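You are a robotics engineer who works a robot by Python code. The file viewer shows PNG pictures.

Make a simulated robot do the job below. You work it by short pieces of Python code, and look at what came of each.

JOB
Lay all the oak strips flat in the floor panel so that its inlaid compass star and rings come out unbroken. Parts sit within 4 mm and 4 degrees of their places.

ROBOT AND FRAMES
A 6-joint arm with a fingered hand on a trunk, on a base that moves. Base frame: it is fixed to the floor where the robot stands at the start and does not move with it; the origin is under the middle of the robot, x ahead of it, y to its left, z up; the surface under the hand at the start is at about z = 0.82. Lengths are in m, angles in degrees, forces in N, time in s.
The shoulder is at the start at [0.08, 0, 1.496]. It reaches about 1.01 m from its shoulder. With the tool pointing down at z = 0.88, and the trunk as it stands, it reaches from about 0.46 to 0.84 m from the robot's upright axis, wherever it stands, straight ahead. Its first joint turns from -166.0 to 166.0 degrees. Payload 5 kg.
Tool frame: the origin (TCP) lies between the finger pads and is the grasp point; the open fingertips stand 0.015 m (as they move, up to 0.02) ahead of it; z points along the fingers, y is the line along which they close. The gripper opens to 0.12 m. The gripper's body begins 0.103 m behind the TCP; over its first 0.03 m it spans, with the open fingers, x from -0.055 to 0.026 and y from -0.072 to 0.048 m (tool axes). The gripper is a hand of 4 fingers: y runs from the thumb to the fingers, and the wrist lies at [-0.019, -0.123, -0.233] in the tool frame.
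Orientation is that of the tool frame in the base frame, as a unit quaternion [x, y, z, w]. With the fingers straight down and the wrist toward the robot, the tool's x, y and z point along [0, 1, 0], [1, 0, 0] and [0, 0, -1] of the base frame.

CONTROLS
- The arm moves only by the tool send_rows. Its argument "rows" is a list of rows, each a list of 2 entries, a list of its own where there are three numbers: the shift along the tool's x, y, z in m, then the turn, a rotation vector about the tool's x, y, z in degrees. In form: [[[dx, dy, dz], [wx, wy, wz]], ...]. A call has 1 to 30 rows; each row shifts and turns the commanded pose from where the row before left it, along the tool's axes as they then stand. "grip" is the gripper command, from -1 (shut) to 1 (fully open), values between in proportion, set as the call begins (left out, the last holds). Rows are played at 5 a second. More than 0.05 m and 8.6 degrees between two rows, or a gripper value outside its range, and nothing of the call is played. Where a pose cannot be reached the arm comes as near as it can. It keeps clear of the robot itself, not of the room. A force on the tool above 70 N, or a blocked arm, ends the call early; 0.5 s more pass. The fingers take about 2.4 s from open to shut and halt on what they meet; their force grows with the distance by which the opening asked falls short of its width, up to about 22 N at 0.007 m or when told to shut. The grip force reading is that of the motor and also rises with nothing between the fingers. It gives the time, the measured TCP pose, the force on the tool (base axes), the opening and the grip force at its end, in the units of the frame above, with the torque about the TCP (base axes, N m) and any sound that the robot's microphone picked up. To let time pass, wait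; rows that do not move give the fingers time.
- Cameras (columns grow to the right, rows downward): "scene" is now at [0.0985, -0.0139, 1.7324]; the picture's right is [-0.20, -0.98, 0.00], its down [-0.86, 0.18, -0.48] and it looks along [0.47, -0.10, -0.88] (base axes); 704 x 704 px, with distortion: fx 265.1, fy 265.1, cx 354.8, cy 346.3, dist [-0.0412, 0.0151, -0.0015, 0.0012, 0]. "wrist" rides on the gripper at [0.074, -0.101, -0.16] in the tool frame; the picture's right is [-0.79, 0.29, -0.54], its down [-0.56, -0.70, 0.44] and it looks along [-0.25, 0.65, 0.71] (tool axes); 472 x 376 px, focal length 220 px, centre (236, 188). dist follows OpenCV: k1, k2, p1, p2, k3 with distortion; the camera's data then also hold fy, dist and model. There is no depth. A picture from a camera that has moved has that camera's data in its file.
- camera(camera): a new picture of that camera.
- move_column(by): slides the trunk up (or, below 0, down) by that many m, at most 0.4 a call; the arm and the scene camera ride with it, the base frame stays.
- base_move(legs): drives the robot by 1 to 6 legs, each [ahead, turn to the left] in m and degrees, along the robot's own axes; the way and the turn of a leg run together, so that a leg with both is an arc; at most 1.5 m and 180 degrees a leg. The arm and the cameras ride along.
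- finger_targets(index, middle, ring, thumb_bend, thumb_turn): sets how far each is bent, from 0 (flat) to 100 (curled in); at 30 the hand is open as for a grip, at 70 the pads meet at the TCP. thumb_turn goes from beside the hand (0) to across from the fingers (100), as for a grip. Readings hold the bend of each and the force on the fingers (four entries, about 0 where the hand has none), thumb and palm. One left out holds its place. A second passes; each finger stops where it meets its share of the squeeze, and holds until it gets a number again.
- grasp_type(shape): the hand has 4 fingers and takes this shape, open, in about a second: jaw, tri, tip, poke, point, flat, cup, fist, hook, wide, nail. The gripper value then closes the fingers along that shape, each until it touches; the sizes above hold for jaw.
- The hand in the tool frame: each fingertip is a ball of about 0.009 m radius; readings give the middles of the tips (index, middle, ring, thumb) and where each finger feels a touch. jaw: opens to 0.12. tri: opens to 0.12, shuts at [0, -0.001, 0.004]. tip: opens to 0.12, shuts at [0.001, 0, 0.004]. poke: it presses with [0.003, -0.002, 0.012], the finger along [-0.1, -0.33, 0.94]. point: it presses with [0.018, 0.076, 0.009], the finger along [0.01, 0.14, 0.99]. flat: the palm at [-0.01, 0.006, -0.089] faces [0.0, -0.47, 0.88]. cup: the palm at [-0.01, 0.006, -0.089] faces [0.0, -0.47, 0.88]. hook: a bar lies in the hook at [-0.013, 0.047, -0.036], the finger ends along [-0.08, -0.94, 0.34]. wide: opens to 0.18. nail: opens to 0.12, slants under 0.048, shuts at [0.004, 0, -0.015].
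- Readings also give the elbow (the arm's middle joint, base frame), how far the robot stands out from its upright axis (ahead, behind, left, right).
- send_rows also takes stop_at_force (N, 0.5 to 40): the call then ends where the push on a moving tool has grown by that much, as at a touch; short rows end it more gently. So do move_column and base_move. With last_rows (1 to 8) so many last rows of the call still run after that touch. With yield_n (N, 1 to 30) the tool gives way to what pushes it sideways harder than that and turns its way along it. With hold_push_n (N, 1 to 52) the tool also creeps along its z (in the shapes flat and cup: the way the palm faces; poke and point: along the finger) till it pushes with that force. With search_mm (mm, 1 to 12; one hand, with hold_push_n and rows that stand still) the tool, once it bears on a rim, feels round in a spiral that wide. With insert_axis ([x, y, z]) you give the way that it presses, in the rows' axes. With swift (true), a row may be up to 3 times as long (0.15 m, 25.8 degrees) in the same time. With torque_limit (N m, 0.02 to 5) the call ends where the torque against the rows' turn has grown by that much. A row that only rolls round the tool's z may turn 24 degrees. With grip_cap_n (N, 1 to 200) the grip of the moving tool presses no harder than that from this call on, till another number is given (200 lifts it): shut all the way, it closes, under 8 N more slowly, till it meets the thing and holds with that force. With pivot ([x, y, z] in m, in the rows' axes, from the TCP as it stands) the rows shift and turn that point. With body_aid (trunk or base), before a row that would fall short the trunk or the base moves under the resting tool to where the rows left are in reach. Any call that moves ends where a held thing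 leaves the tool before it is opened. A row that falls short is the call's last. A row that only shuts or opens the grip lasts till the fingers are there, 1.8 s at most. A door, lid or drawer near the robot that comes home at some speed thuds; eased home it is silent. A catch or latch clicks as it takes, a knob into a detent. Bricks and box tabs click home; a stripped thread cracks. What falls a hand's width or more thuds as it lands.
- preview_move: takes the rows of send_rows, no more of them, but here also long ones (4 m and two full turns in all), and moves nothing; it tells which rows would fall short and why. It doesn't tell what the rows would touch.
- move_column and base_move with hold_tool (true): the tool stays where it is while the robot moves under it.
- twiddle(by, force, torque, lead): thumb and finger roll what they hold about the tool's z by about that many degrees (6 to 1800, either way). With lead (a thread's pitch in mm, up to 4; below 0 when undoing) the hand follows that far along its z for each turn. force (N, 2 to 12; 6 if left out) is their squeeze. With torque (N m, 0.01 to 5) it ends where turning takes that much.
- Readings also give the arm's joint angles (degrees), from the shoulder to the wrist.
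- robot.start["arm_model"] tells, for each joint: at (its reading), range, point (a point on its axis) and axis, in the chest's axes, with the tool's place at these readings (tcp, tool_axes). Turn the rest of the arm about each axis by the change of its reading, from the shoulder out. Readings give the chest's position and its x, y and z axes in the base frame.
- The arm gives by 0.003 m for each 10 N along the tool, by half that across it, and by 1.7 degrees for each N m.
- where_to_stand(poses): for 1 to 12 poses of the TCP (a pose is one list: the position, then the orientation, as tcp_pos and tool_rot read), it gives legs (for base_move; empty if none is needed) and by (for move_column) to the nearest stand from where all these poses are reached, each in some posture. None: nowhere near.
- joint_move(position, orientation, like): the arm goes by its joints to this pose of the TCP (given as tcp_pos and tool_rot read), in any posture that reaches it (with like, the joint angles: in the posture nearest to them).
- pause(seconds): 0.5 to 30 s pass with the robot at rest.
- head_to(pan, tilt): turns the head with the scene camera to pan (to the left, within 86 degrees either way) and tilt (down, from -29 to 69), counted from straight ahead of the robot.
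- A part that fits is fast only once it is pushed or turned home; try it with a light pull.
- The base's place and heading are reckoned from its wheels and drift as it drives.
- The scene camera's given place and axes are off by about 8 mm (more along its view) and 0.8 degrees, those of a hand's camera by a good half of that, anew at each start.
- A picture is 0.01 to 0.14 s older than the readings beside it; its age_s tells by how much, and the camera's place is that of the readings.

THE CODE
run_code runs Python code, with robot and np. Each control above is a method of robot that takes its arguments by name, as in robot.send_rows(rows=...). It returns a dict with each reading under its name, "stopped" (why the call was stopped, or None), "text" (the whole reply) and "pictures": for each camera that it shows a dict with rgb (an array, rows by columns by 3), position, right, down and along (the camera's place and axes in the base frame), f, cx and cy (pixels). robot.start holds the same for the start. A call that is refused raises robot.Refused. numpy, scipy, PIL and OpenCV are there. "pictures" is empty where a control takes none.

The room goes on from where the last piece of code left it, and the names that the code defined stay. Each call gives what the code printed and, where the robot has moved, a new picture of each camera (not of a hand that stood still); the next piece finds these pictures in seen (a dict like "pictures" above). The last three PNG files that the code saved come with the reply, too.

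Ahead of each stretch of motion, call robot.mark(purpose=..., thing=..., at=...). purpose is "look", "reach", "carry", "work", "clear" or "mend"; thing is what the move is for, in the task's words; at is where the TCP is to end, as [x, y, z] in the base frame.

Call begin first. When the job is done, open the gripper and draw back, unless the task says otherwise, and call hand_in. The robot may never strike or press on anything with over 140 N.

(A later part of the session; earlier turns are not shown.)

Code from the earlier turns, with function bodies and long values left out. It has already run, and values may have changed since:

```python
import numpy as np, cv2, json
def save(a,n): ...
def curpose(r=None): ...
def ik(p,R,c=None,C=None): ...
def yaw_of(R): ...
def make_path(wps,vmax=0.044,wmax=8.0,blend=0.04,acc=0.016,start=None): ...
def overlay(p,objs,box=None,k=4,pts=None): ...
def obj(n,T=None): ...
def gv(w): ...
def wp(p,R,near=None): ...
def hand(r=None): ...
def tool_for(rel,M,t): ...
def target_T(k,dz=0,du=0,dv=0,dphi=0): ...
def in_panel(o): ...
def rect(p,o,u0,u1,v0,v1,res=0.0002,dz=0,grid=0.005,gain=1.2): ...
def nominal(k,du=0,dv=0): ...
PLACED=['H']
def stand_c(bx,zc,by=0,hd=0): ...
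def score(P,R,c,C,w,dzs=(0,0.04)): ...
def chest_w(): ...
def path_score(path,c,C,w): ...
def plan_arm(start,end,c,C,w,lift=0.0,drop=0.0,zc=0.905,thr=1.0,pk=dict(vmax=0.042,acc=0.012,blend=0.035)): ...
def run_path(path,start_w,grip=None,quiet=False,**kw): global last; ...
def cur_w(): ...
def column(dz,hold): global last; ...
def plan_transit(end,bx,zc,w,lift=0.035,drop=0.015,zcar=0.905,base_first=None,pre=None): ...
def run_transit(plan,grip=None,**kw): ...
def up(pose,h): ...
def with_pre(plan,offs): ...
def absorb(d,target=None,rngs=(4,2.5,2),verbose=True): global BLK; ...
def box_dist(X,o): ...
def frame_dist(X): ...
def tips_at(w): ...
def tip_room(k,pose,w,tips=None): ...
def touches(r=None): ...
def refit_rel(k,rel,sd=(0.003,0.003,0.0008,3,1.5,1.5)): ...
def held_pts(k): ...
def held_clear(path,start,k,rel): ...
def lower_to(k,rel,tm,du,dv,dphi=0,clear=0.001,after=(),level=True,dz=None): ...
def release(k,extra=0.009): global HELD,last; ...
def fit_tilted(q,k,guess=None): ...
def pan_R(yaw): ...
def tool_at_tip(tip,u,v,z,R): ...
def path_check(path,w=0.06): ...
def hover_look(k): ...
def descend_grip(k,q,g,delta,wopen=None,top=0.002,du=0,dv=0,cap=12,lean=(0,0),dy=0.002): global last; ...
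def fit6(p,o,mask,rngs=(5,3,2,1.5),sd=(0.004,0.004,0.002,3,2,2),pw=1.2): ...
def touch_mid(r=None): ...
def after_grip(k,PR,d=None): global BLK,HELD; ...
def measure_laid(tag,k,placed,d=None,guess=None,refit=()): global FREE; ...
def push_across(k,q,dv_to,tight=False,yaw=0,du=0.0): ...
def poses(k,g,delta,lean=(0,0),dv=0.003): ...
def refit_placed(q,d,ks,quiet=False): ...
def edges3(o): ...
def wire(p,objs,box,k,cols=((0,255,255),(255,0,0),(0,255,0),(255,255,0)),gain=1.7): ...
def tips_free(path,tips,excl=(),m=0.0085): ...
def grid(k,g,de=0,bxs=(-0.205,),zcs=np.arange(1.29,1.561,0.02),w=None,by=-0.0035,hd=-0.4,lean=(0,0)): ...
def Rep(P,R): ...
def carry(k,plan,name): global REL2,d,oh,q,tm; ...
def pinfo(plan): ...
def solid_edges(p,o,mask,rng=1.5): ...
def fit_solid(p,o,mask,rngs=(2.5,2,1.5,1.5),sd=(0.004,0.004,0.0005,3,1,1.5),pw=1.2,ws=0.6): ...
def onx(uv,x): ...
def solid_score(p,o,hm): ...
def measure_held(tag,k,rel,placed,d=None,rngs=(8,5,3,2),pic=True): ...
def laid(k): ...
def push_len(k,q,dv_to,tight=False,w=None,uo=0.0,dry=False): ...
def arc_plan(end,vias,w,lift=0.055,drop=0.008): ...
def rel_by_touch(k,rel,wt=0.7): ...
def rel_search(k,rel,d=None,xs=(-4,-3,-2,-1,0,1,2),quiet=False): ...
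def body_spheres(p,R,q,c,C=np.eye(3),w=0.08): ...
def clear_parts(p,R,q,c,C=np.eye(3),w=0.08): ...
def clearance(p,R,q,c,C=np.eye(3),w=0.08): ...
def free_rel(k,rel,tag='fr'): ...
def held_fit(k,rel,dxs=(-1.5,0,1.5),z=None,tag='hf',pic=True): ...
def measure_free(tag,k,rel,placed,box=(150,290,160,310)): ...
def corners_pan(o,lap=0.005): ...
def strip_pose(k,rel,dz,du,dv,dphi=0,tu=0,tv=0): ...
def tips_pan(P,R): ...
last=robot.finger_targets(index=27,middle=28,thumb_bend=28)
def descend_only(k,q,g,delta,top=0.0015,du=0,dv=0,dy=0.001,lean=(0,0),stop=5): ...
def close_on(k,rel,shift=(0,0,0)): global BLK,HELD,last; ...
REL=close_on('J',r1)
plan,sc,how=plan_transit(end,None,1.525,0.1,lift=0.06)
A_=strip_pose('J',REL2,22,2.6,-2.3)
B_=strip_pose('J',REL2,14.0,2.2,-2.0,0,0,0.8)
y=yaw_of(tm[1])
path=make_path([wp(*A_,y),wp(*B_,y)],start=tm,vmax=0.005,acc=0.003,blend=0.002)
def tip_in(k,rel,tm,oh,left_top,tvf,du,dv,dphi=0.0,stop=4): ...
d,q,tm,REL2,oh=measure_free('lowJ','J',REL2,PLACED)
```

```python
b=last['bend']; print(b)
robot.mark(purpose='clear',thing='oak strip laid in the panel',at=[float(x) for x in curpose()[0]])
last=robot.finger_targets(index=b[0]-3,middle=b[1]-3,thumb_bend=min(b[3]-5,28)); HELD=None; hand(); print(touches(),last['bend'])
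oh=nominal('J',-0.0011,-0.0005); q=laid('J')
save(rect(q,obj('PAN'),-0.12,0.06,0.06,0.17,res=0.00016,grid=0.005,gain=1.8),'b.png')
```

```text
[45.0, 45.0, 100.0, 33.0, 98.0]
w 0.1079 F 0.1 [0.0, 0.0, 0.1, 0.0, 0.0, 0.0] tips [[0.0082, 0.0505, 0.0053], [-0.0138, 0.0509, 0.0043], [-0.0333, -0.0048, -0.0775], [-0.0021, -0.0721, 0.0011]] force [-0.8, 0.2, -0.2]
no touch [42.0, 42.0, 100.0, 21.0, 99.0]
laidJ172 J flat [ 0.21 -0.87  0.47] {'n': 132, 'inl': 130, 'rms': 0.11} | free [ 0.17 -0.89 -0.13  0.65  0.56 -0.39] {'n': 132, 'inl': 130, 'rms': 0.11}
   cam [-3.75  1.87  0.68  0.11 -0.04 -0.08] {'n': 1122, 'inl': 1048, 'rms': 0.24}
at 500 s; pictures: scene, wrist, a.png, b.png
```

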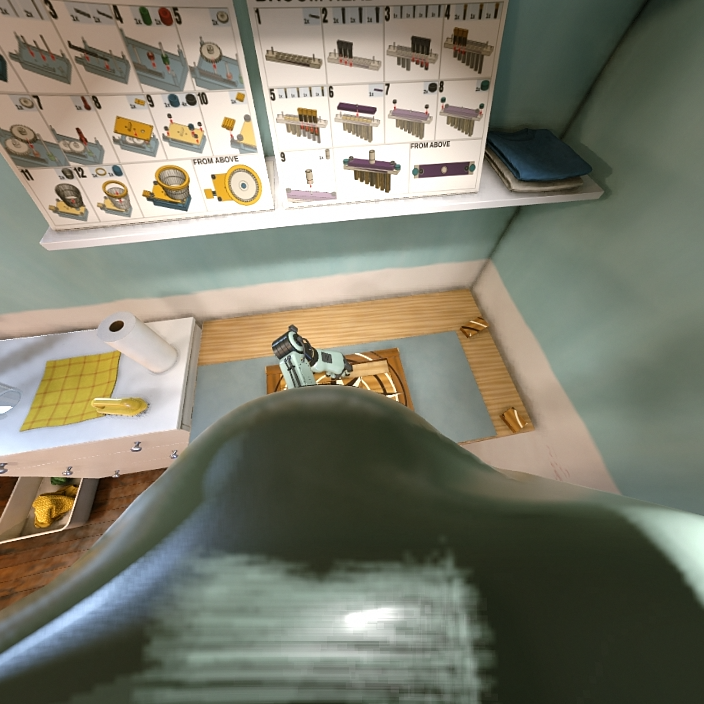

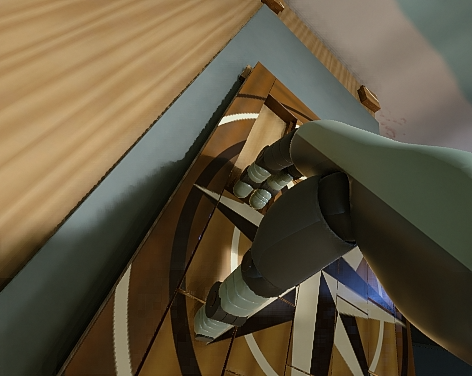

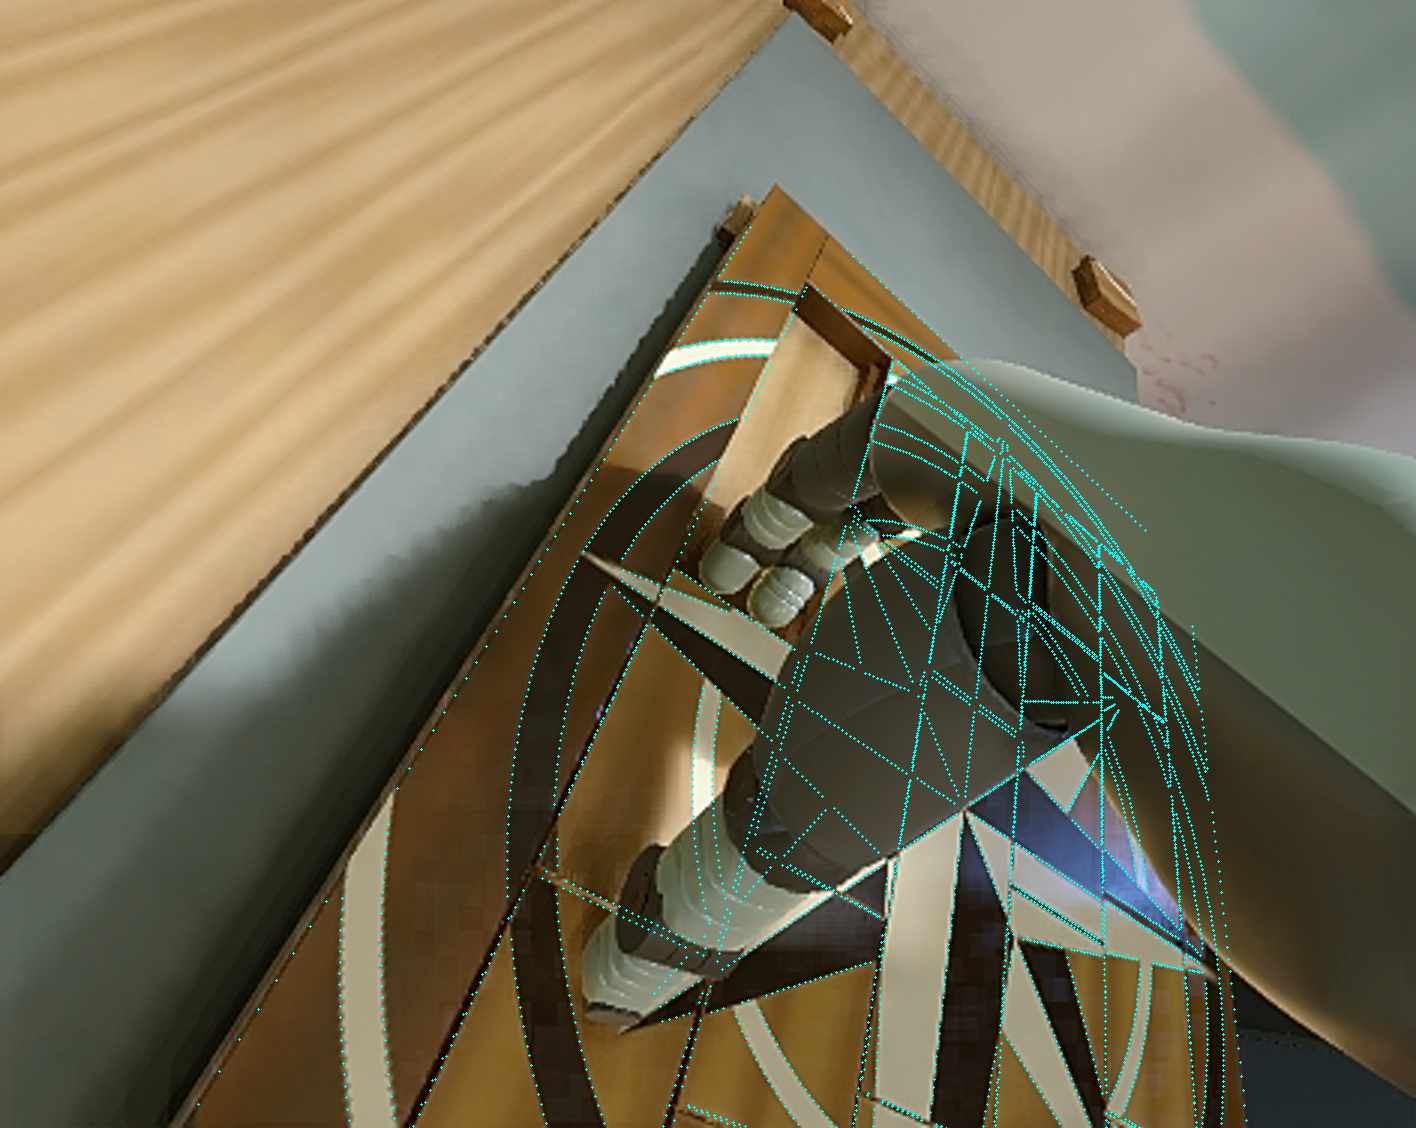

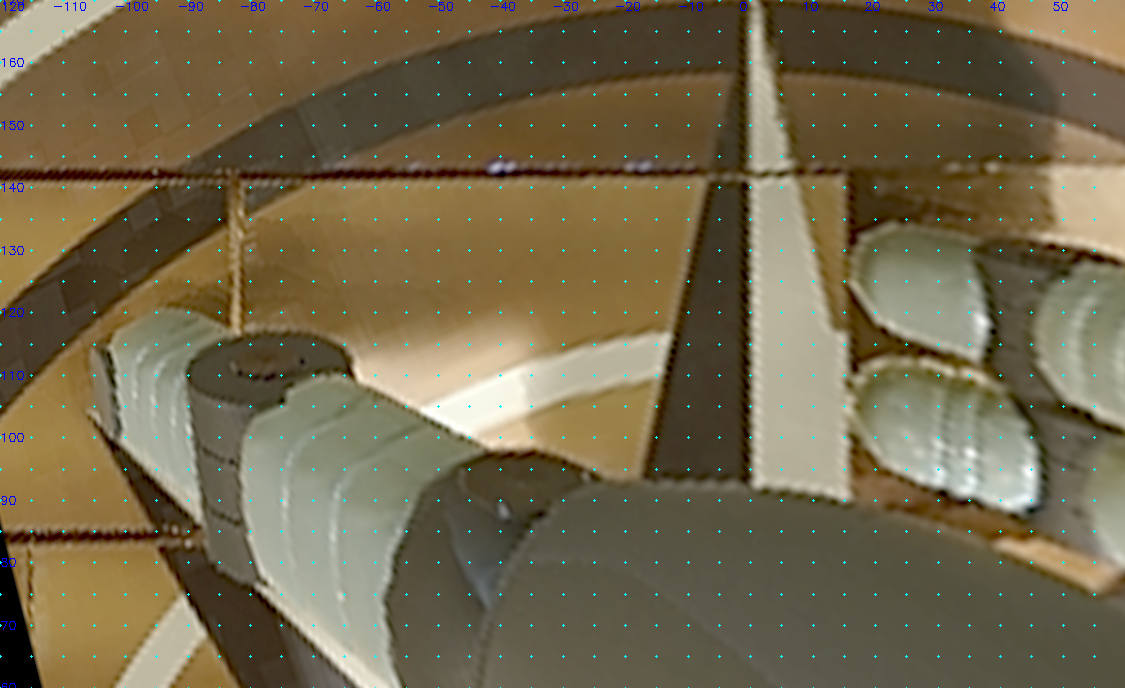

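```python
pick,place=poses('S',90,0)
c,C=chest_w()
for z in (1.46,1.475,1.49): 
    cc,CC=stand_c(-0.048,z,-0.004,-0.05); qq=ik(*pick,cc,CC); print(z,round(score(*pick,cc,CC,0.093),1),np.round(qq,1),np.round(np.array(clear_parts(*pick,qq,cc,CC,0.093))*1e3))
plan,sc,how=plan_transit(up(pick,0.035),None,1.475,0.093,lift=0.035)
pl=with_pre(plan,[(0,-0.001,0.003)])
tips=np.array(last['fingertips'])[[0,1,3]]
print(sc,how,pinfo(plan),tips_free(pl[0][1],tips)); print([ (p.round(3).tolist(),round(yaw_of(R))) for p,R in pl[0][1]])
```

```text
1.46 11.8 [ 67.2  36.9   0.   45.6 -37.1 -85.6  96.5] [ 35. 446. 818. 771. 181. 304.]
1.475 9.5 [ 67.2  38.    0.   41.  -37.3 -82.7  98.7] [ 35. 446. 824. 783. 186. 304.]
1.49 6.6 [ 67.2  39.6   0.   35.3 -37.7 -79.5 101.2] [ 35. 446. 831. 796. 192. 304.]
6.829815591739447 (1, 0, ('col', 'base'), (0, 0, 0.5), (0, 0, 0.5), array([ 0.158, -0.625,  0.892]), -160) [('arm', 21), ('col', -0.05), ('arm2', '')] [  4.3   4.8  17.   24.4  23.4  21.9  21.6  21.4  21.1  24.6  30.4  29.2  35.8  65.1 101.3 139.7 179.  219.  259.3 288.2 305.7 311.5]
[([0.443, -0.012, 0.871], -92), ([0.443, -0.012, 0.875], -92), ([0.442, -0.014, 0.893], -92), ([0.431, -0.038, 0.902], -95), ([0.414, -0.074, 0.902], -99), ([0.397, -0.11, 0.901], -103), ([0.38, -0.146, 0.901], -107), ([0.364, -0.182, 0.9], -111), ([0.347, -0.218, 0.899], -115), ([0.33, -0.254, 0.899], -119), ([0.314, -0.29, 0.898], -123), ([0.297, -0.326, 0.897], -127), ([0.28, -0.362, 0.897], -131), ([0.263, -0.398, 0.896], -135), ([0.247, -0.434, 0.896], -139), ([0.23, -0.47, 0.895], -143), ([0.213, -0.506, 0.894], -147), ([0.196, -0.542, 0.894], -151), ([0.18, -0.579, 0.893], -155), ([0.168, -0.604, 0.893], -158), ([0.161, -0.62, 0.892], -159), ([0.158, -0.625, 0.892], -160)]
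at 500 s; pictures: none, as the robot has not moved
```

```python
robot.mark(purpose='reach',thing='third oak strip of the far row',at=Rep(*pick))
run_transit(pl,grip=gv(0.093))
hand(); print(last['bend'])
q=hover_look('S')
```

```text
{'t': 506.0, 'stopped': None, 'tcp_pos': [0.1513, -0.629, 0.8908], 'wrist_force': [0.6, -0.9, 0.7], 'gripper_width': 0.0947, 'grasp_force': 0.0, 'joint angles': [67.7, 35.6, 0.0, 53.8, -37.1, -90.8, 91.9], 'robot x, y, heading': [-0.054, -0.003, -0.2], 'chest position': [-0.0478, -0.0052, 1.4756]} yaw -159.80
{'t': 506.9, 'stopped': None, 'tcp_pos': [0.1504, -0.626, 0.877], 'wrist_force': [0.6, 0.0, -0.9], 'gripper_width': 0.0947, 'grasp_force': 0.1, 'joint angles': [67.6, 35.8, 0.0, 51.0, -37.0, -89.1, 93.9], 'robot x, y, heading': [-0.054, -0.003, -0.2], 'chest position': [-0.0479, -0.0051, 1.4757]} yaw -160.46
    ["joints allow a turn about the tool's z of: [20.0, -160.0]"]
w 0.0947 F 0.1 [0.0, 0.1, 0.0, 0.1, 0.0, 0.1] tips [[0.0114, 0.0549, 0.0044], [-0.011, 0.0558, 0.005], [-0.0336, -0.0083, -0.0661], [0.0003, -0.0568, 0.0044]] force [0.6, 0.0, -0.9]
[39.0, 39.0, 95.0, 38.0, 98.0]
cam [-0.6  4.1  0.1] {'S': (139, 0.19, [-0.0, 0.0, 0.0])}
('S',) x=0.1585 y=-0.6228 phi=110.2845 u0=0.0165 u1=0.0875 v0=0.0861 v1=0.1423 dz=-0.0000 tu=-0.0000 tv=-0.0000
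at 507 s; pictures: scene, wrist, a.png
```

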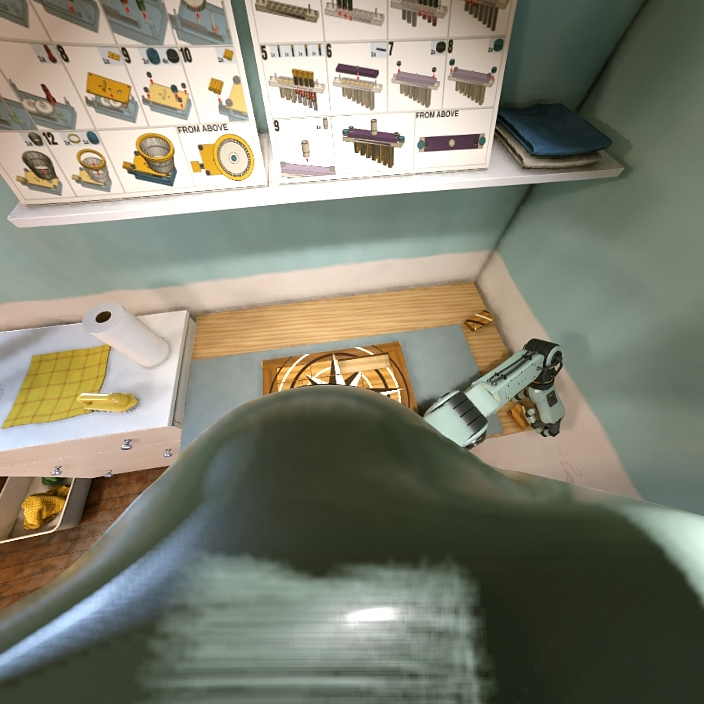

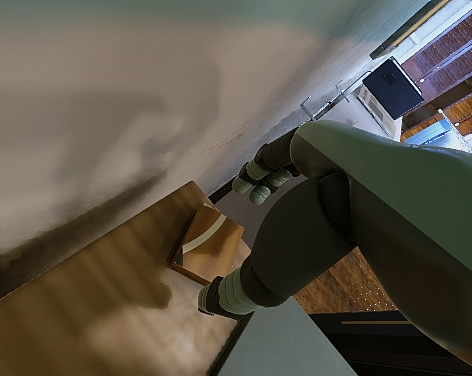

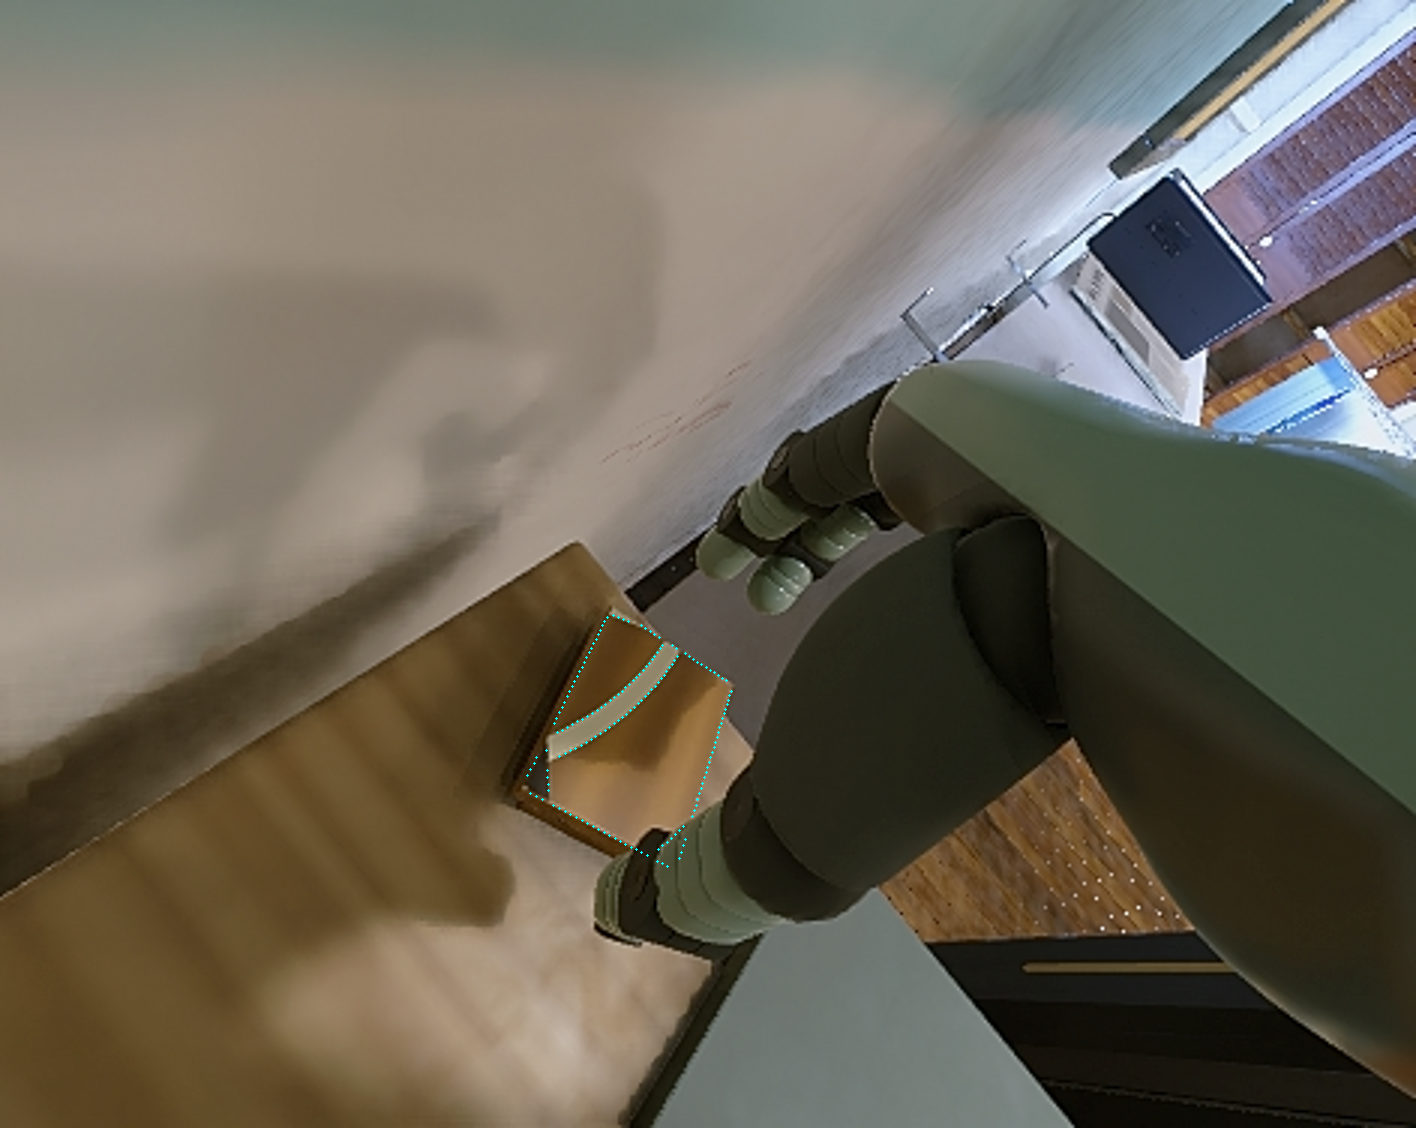

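```python
r1=descend_only('S',q,90,0,top=0.0014,dv=0.001,dy=-0.0005)
```

```text
reading error [ 2.  -0.2  1.9] force [0.8, 0.6, -0.1] no touch
expected in tool [0.12 2.3  3.3 ] seen [0.45 2.31 2.98] {'n': 104, 'inl': 103, 'rms': 0.16}
at 509 s; pictures: scene, wrist, a.png
```

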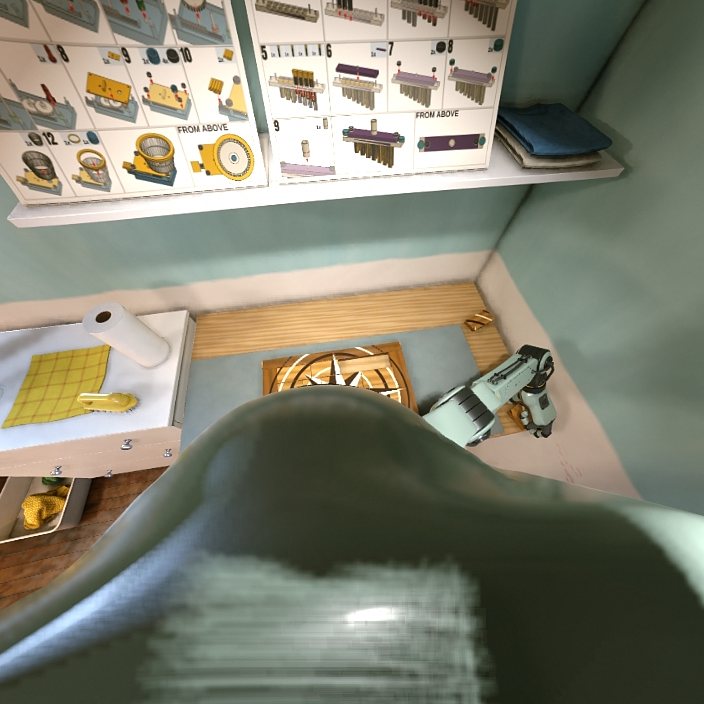

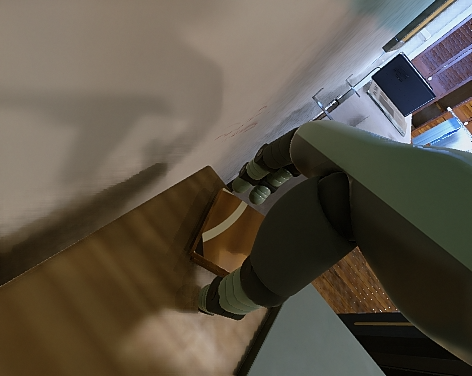

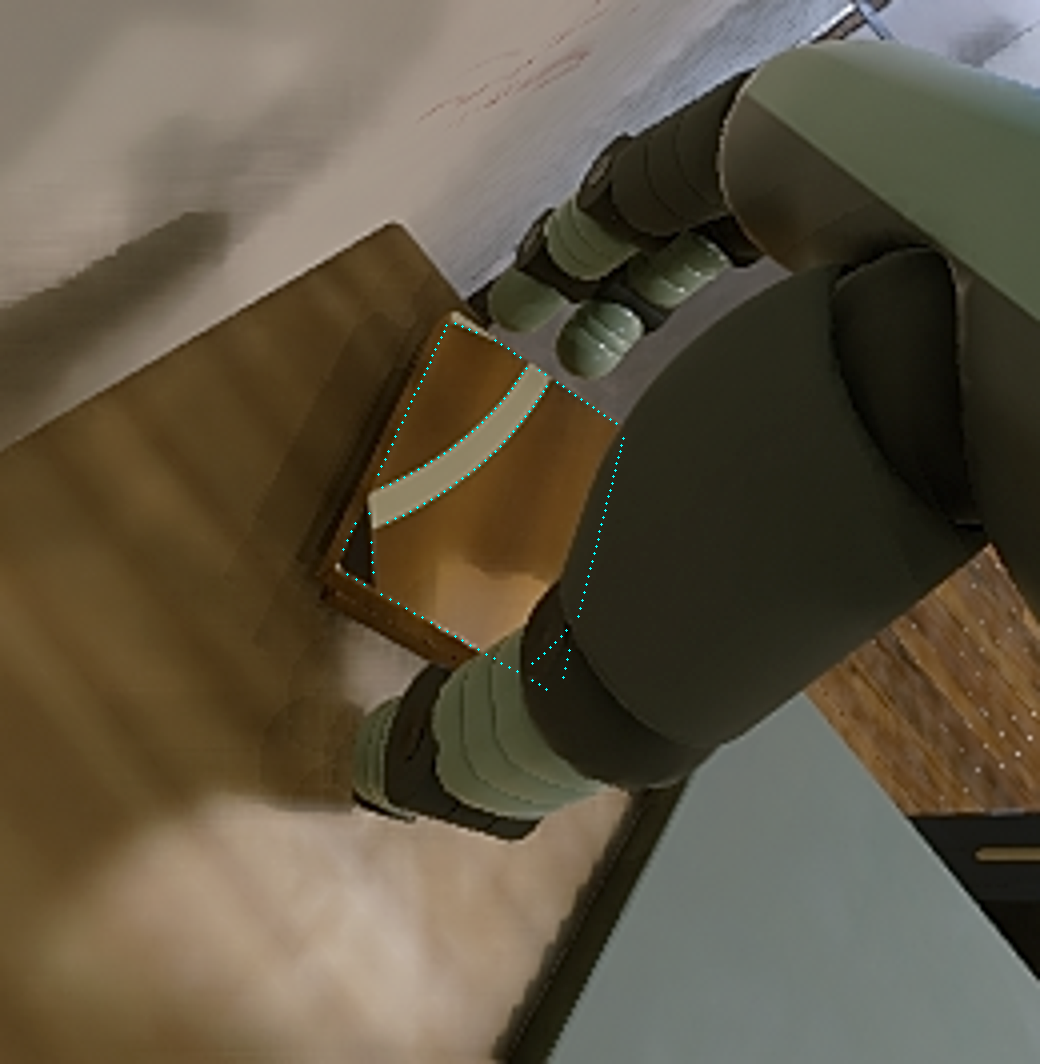

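```python
REL=close_on('S',r1,shift=(0,0.001,0.0017))
end=tool_for(REL,*target_T('S',0.029,0.004,-0.0022))
plan,sc,how=plan_transit(end,None,1.53,0.075,lift=0.06)
print(sc,how,pinfo(plan))
print([ (p.round(3).tolist(),round(yaw_of(R))) for p,R in plan[0][1]]); print(held_clear(plan[0][1],plan[0][2],'S',REL))
```

```text
w 0.0665 F 11.9 [4.8, 5.2, 0.0, 0.0, 10.4, 0.0] tips [[0.0106, 0.0405, 0.0051], [-0.0113, 0.0405, 0.0053], [-0.033, -0.0086, -0.0689], [0.0004, -0.0441, 0.0041]] force [-0.1, -1.0, -0.8]
touch: [[0.0109, 0.0342, 0.0056], [-0.01, 0.0341, 0.0055], -, [0.0008, -0.0371, 0.0039]]
-1.5 {'n': 73, 'inl': 73, 'rms': 0.12} 21 [ 1.69 -1.19  1.38] 110.1 [-0.1 -0.1] touch mid -1.5
0 {'n': 73, 'inl': 73, 'rms': 0.13} 23 [ 1.74 -1.27  1.29] 110.2 [-0.1 -0.1] touch mid -1.5
1.5 {'n': 73, 'inl': 73, 'rms': 0.13} 24 [ 1.79 -1.34  1.2 ] 110.2 [-0.1 -0.2] touch mid -1.5
5.827536496048708 (0, 0, ('col', 'base'), (0, 0, 0.5), (0, 0, 0.5), array([ 0.158, -0.623,  0.905]), -160) [('arm', 5), ('col', 0.054), ('arm2', '')]
[([0.158, -0.623, 0.846], -160), ([0.158, -0.623, 0.862], -160), ([0.158, -0.623, 0.886], -160), ([0.158, -0.623, 0.9], -160), ([0.158, -0.623, 0.905], -160)]
[305. 305. 305. 307. 308.]
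at 511 s; pictures: scene, wrist, a.png
```

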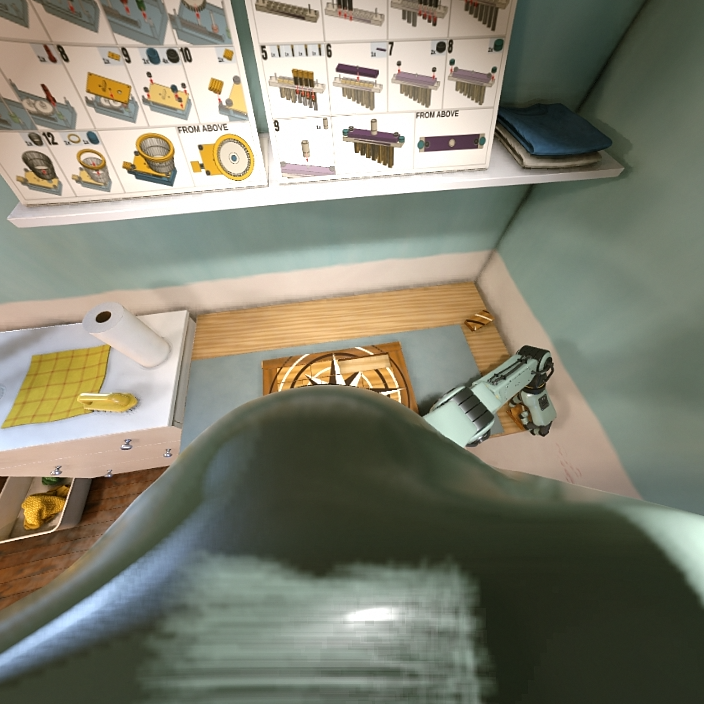

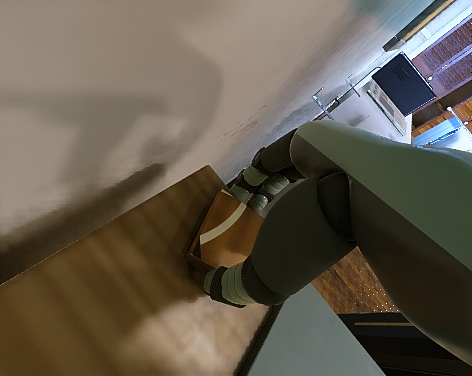

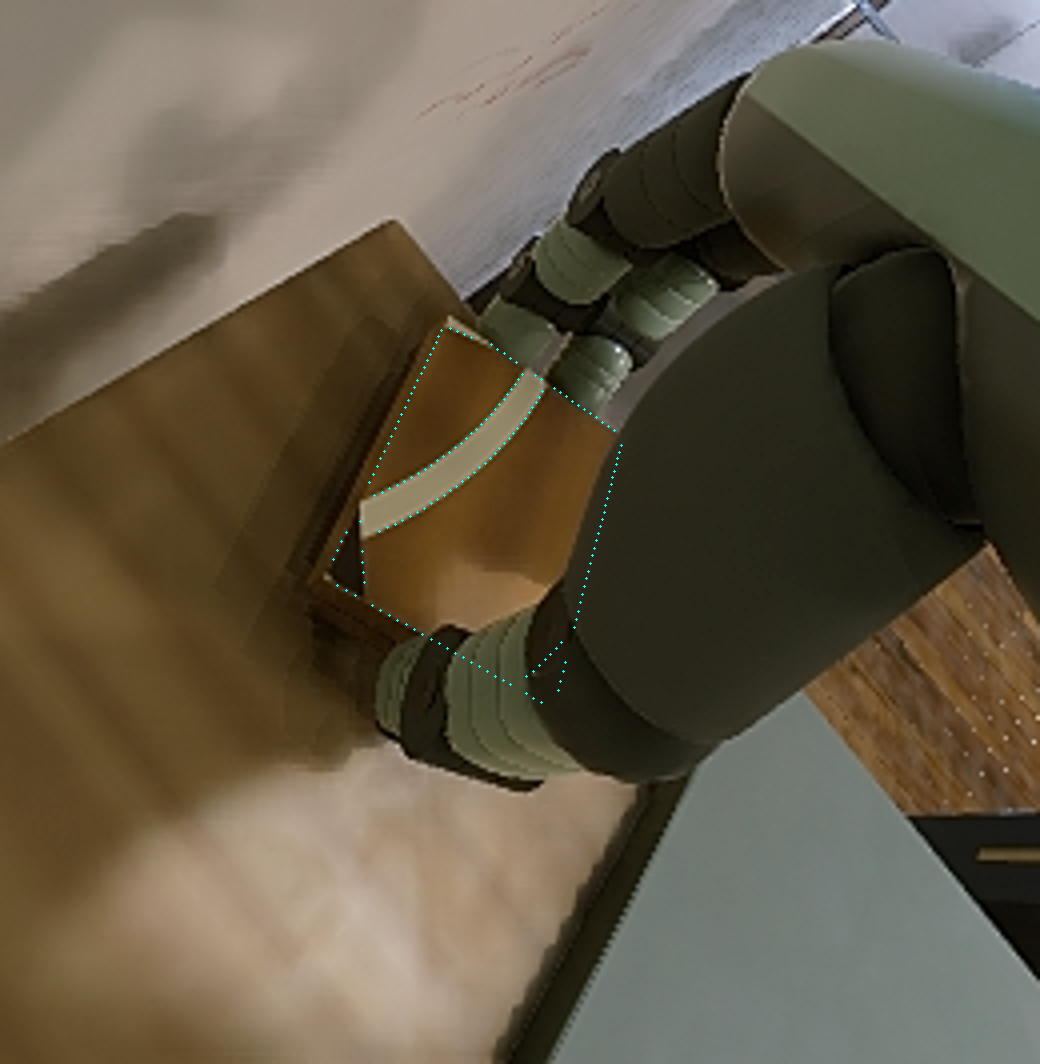

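```python
st=cur_w(); c,C=chest_w(); dz=0.058
s_,path,how=plan_arm((st[0]+[0,0,dz],st[1]),end,c+[0,0,dz],C,0.075,0.004,0.015)
print(s_,how,len(path)); print([ (p.round(3).tolist(),round(yaw_of(R))) for p,R in path][::3]); print(held_clear(path,(st[0]+[0,0,dz],st[1]),'S',REL)); print(path_score(path,c+[0,0,dz],C,0.075).round(0))
```

```text
6.138260794555109 (0, 0, 0.5) 35
[([0.159, -0.621, 0.902], -159), ([0.178, -0.583, 0.903], -141), ([0.205, -0.532, 0.903], -117), ([0.232, -0.481, 0.903], -94), ([0.258, -0.43, 0.904], -70), ([0.285, -0.379, 0.904], -46), ([0.312, -0.328, 0.904], -22), ([0.338, -0.277, 0.905], 1), ([0.365, -0.226, 0.905], 25), ([0.392, -0.174, 0.905], 49), ([0.418, -0.123, 0.906], 72), ([0.437, -0.088, 0.897], 89)]
[305. 296. 282. 262. 244. 227. 210. 194. 180. 166. 148. 128. 110.  92.  75.  60.  46.  34.  26.  24.  24.  25.  25.  25.  25.  25.  25.  25.  25.  25.  26.  26.  25.  17.  11.]
[13. 16. 20. 24. 27. 30. 33. 35. 31. 25. 21. 17. 13. 10.  8.  7.  6.  6.  7.  9. 11. 14. 17. 21. 25. 23. 20. 17. 15. 12. 10.  8.  6.  7.  8.]
at 511 s; pictures: none, as the robot has not moved
```

```python
robot.mark(purpose='carry',thing='third oak strip of the far row',at=Rep(*tool_for(REL,*target_T('S',0.010,0,-0.0013))))
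column(dz,False); hand()
assert last['gripper_width']>0.06 and last['finger forces'][4]>6
st=cur_w(); c,C=chest_w(); s_,path,how=plan_arm(st,end,c,C,0.075,0.004,0.015); print(s_,how,len(path)); assert s_>3
run_path(path,st)
hand(); print(touches())
d,q,tm,REL2,oh=measure_free('hovS','S',REL,PLACED)
for k_,v_ in corners_pan(oh).items(): print(k_,v_)
refit_placed(q,d,PLACED)
save(overlay(q,[oh]+[obj(n) for n in PLACED+['PAN']],k=3),'a.png')
```

```text
{'t': 512.2, 'stopped': None, 'tcp_pos': [0.1524, -0.6272, 0.8977], 'wrist_force': [-0.6, -0.2, -0.1], 'gripper_width': 0.0661, 'grasp_force': 12.0, 'joint angles': [67.7, 37.8, 0.0, 41.2, -37.0, -82.3, 98.2], 'robot x, y, heading': [-0.054, -0.003, -0.2], 'chest position': [-0.0478, -0.0043, 1.533]} yaw -159.89
    ['touch: [[0.0112, 0.0342, 0.0054], [-0.0114, 0.0339, 0.0053], -, [-0.0005, -0.0386, 0.0038]]']
w 0.0661 F 12.0 [5.3, 6.2, 0.0, 0.1, 11.5, 0.0] tips [[0.0106, 0.0405, 0.0051], [-0.0109, 0.0402, 0.0049], [-0.0334, -0.0044, -0.0788], [0.0004, -0.0441, 0.0041]] force [-0.6, -0.2, -0.1]
6.205347388024862 (0, 0, 0.5) 35
{'t': 520.2, 'stopped': None, 'tcp_pos': [0.4323, -0.0944, 0.8909], 'wrist_force': [0.3, -0.9, -0.1], 'gripper_width': 0.0654, 'grasp_force': 12.6, 'joint angles': [26.5, 12.7, 0.0, 80.4, 34.5, -107.8, -109.1], 'robot x, y, heading': [-0.054, -0.003, -0.2], 'chest position': [-0.0486, -0.0049, 1.5332]} yaw 88.97
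    ['touch: [[0.011, 0.0337, 0.005], [-0.0115, 0.0338, 0.0052], -, [0.0, -0.0388, 0.0037]]', "joints allow a turn about the tool's z of: [210.0, -20.0]"]
w 0.0654 F 12.6 [5.0, 6.2, 0.0, 0.1, 11.1, 0.0] tips [[0.0112, 0.0404, 0.0051], [-0.0109, 0.0402, 0.0049], [-0.0334, -0.0044, -0.0788], [0.0004, -0.0441, 0.0041]] force [0.3, -0.9, -0.1]
touch: [[0.011, 0.0337, 0.005], [-0.0115, 0.0338, 0.0052], -, [0.0, -0.0388, 0.0037]]
hovS cam [ 0.48 -1.75 -0.05 -0.1  -0.05  0.02] {'n': 3495, 'inl': 3148, 'rms': 0.27} | held {'n': 88, 'inl': 85, 'rms': 0.25} 
   in tool [ 2.01 -1.59  1.24] off place (du dv dz dphi tu tv) [ 6.43 -3.69 27.92  0.47  0.12 -0.22]
   tips in panel [[16.5, 101.1, 23.9], [16.6, 123.2, 24.1], [100.9, 112.4, 25.2]]
near_top [[23.2, 82.2, 27.7], [94.2, 82.7, 28.0]]
near_ledge [[23.2, 82.2, 18.7], [94.2, 82.8, 19.0]]
near_bot [[23.2, 87.2, 9.7], [94.2, 87.8, 10.0]]
far_top [[22.7, 138.3, 27.8], [93.7, 138.9, 28.1]]
far_bot [[22.8, 138.3, 9.8], [93.8, 138.9, 10.1]]
    H [ 1.48 -0.31 -0.21] -> [ 1.34 -0.51 -0.18] {'n': 96, 'inl': 95, 'rms': 0.14}
    Q [-0.19 -0.23  0.34] -> [-0.06 -0.7   0.29] {'n': 310, 'inl': 294, 'rms': 0.11}
    N [-0.19 -0.54 -0.12] -> [-0.04 -0.41 -0.37] {'n': 191, 'inl': 179, 'rms': 0.3}
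    F [-1.35 -1.28 -0.18] -> [-1.35 -1.19 -0.1 ] {'n': 258, 'inl': 246, 'rms': 0.22}
    E [-0.85 -0.98 -0.42] -> [-0.95 -1.23  0.28] {'n': 246, 'inl': 221, 'rms': 0.32}
    I [ 0.6 -1.5  0. ] -> [ 0.61 -1.5  -0.11] {'n': 136, 'inl': 129, 'rms': 0.22}
    A [-0.2  -1.53 -0.04] -> [-0.37 -1.6  -0.04] {'n': 202, 'inl': 185, 'rms': 0.17}
    B [ 0.71 -1.46 -0.26] -> [ 0.4  -1.45 -0.23] {'n': 147, 'inl': 140, 'rms': 0.23}
    D [-0.78 -1.52  0.23] -> [-0.68 -1.62  0.05] {'n': 324, 'inl': 307, 'rms': 0.25}
    L [-0.74 -2.87  0.18] -> [-0.93 -2.99  0.31] {'n': 216, 'inl': 208, 'rms': 0.17}
    R [-0.84 -1.68  1.  ] -> [-0.87 -1.81  0.67] {'n': 189, 'inl': 170, 'rms': 0.23}
    T [-1.38 -2.14 -0.16] -> [-0.92 -1.88  0.06] {'n': 303, 'inl': 299, 'rms': 0.33}
    M [ 0.43 -2.06  0.02] -> [ 0.41 -2.02  0.1 ] {'n': 201, 'inl': 175, 'rms': 0.27}
    O [-0.71 -1.3   0.28] -> [-0.79 -1.28  0.34] {'n': 234, 'inl': 227, 'rms': 0.13}
    J [ 0.21 -0.87  0.47] -> [ 0.28 -0.64  0.61] {'n': 83, 'inl': 80, 'rms': 0.3}
at 520 s; pictures: scene, wrist, b.png, a.png
```

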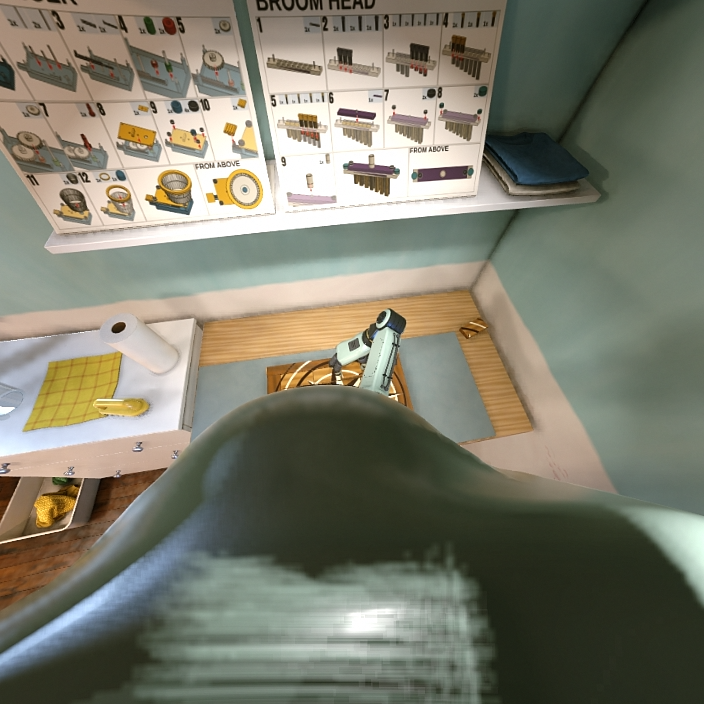

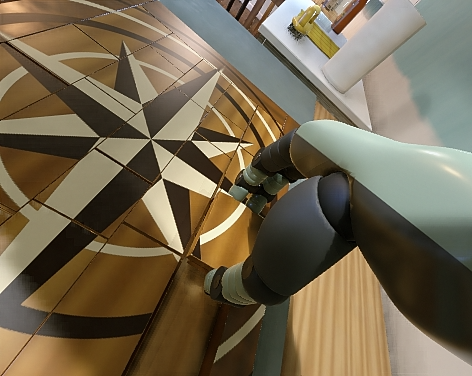

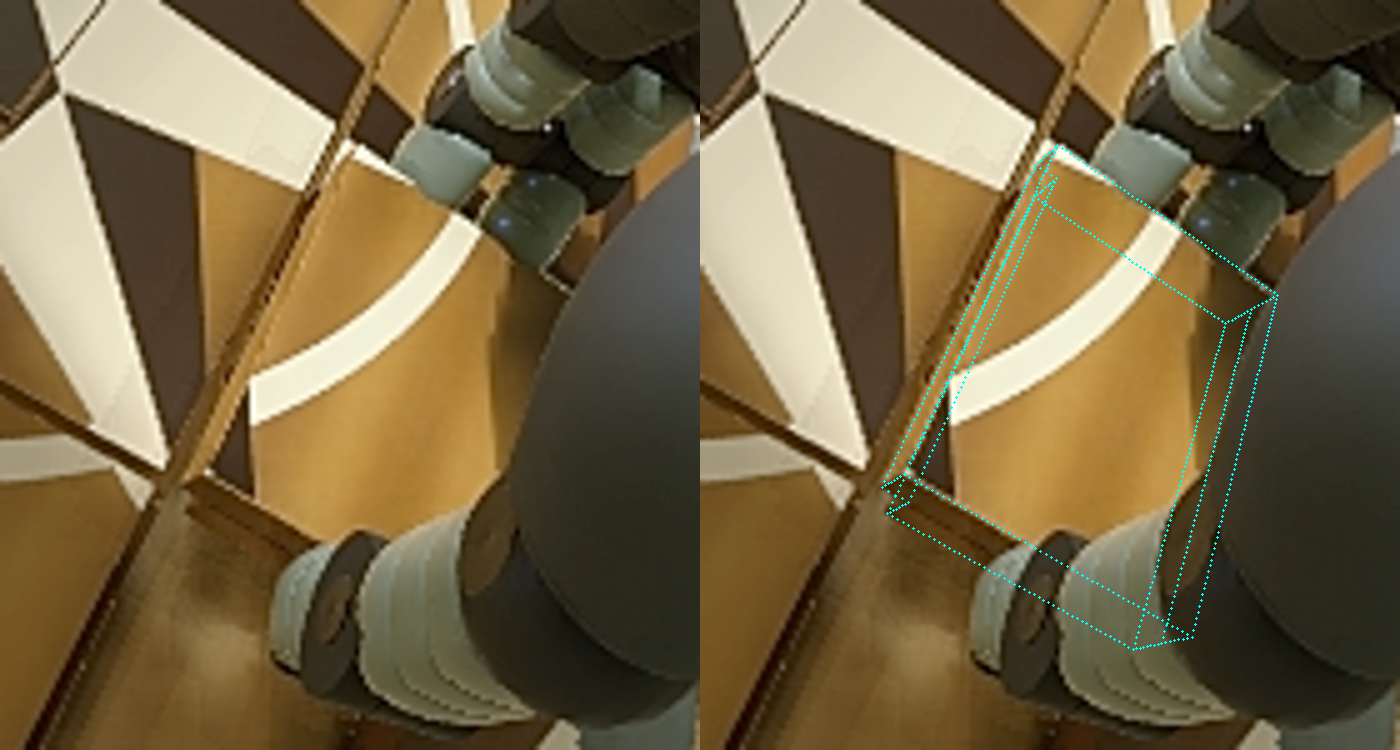

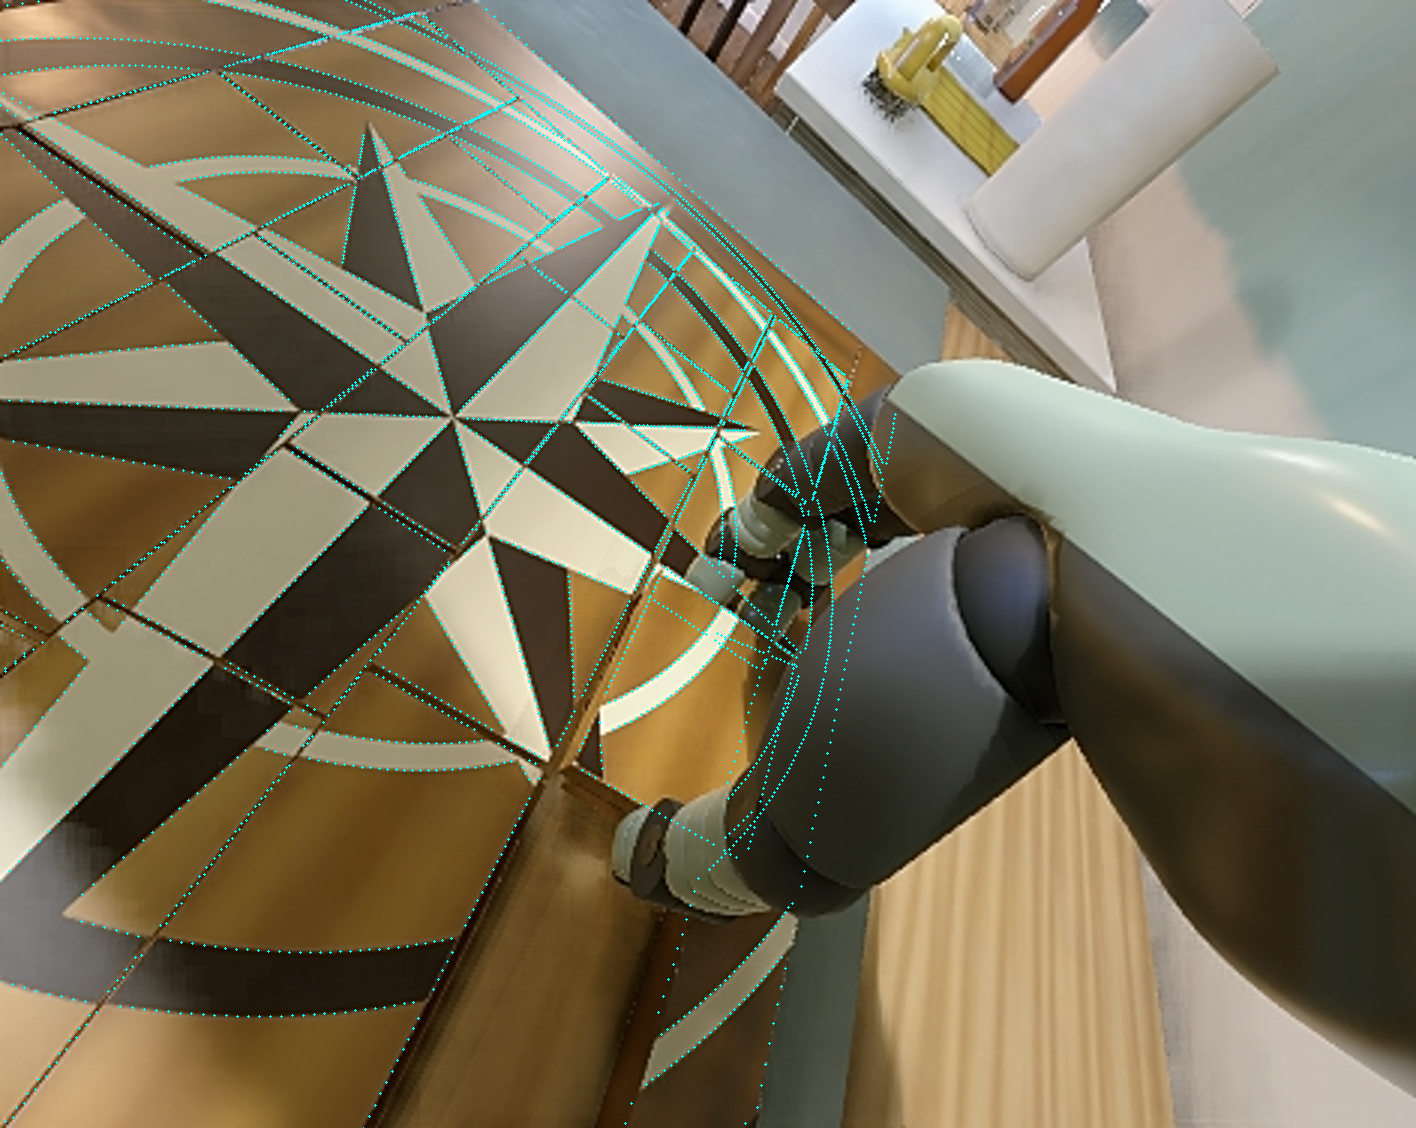

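```python
A_=strip_pose('S',REL2,22,4.0,-2.2); B_=strip_pose('S',REL2,14.3,3.2,-1.8,0,0,1.0); y=yaw_of(tm[1])
path=make_path([wp(*A_,y),wp(*B_,y)],start=tm,vmax=0.005,acc=0.003,blend=0.002)
print(tips_pan(*B_),path_check(path,0.07))
run_path(path,tm,stop_at_force=3); print(touches(),last['finger forces'])
d,q,tm,REL2,oh=measure_free('lowS','S',REL2,PLACED)
for k_,v_ in corners_pan(oh).items(): print(k_,v_)
```

```text
[[ 13.1 103.3  11.2]
 [ 13.4 125.4  11.3]
 [ 97.7 113.9  10.7]] 7.7
{'t': 521.6, 'stopped': None, 'tcp_pos': [0.4348, -0.0896, 0.8749], 'wrist_force': [-0.4, -0.1, 0.2], 'gripper_width': 0.0641, 'grasp_force': 11.8, 'joint angles': [26.6, 13.1, 0.0, 77.0, 35.0, -105.4, -110.3], 'robot x, y, heading': [-0.054, -0.003, -0.2], 'chest position': [-0.0481, -0.0047, 1.5332]} yaw 88.39
    ['touch: [[0.0101, 0.0342, 0.0048], [-0.0117, 0.0329, 0.0047], -, [0.0008, -0.038, 0.003]]', "joints allow a turn about the tool's z of: [220.0, -30.0]"]
touch: [[0.0101, 0.0342, 0.0048], [-0.0117, 0.0329, 0.0047], -, [0.0008, -0.038, 0.003]] [4.9, 6.4, 0.1, 0.0, 11.4, 0.1]
lowS cam [ 2.03 -1.76 -0.22 -0.13 -0.02 -0.01] {'n': 3181, 'inl': 2929, 'rms': 0.22} | held {'n': 91, 'inl': 90, 'rms': 0.32} 
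   in tool [ 2.42 -1.62  1.22] off place (du dv dz dphi tu tv) [ 3.5  -1.43 13.16 -0.63  0.51  0.55]
   tips in panel [[12.6, 104.7, 9.7], [13.6, 126.9, 10.0], [98.9, 114.1, 10.7]]
near_top [[19.7, 85.1, 13.2], [90.7, 84.3, 12.6]]
near_ledge [[19.6, 85.2, 4.3], [90.6, 84.4, 3.6]]
near_bot [[19.6, 90.3, -4.7], [90.6, 89.5, -5.4]]
far_top [[20.3, 141.2, 13.7], [91.3, 140.5, 13.1]]
far_bot [[20.1, 141.4, -4.3], [91.1, 140.6, -4.9]]
at 522 s; pictures: scene, wrist, b.png
```

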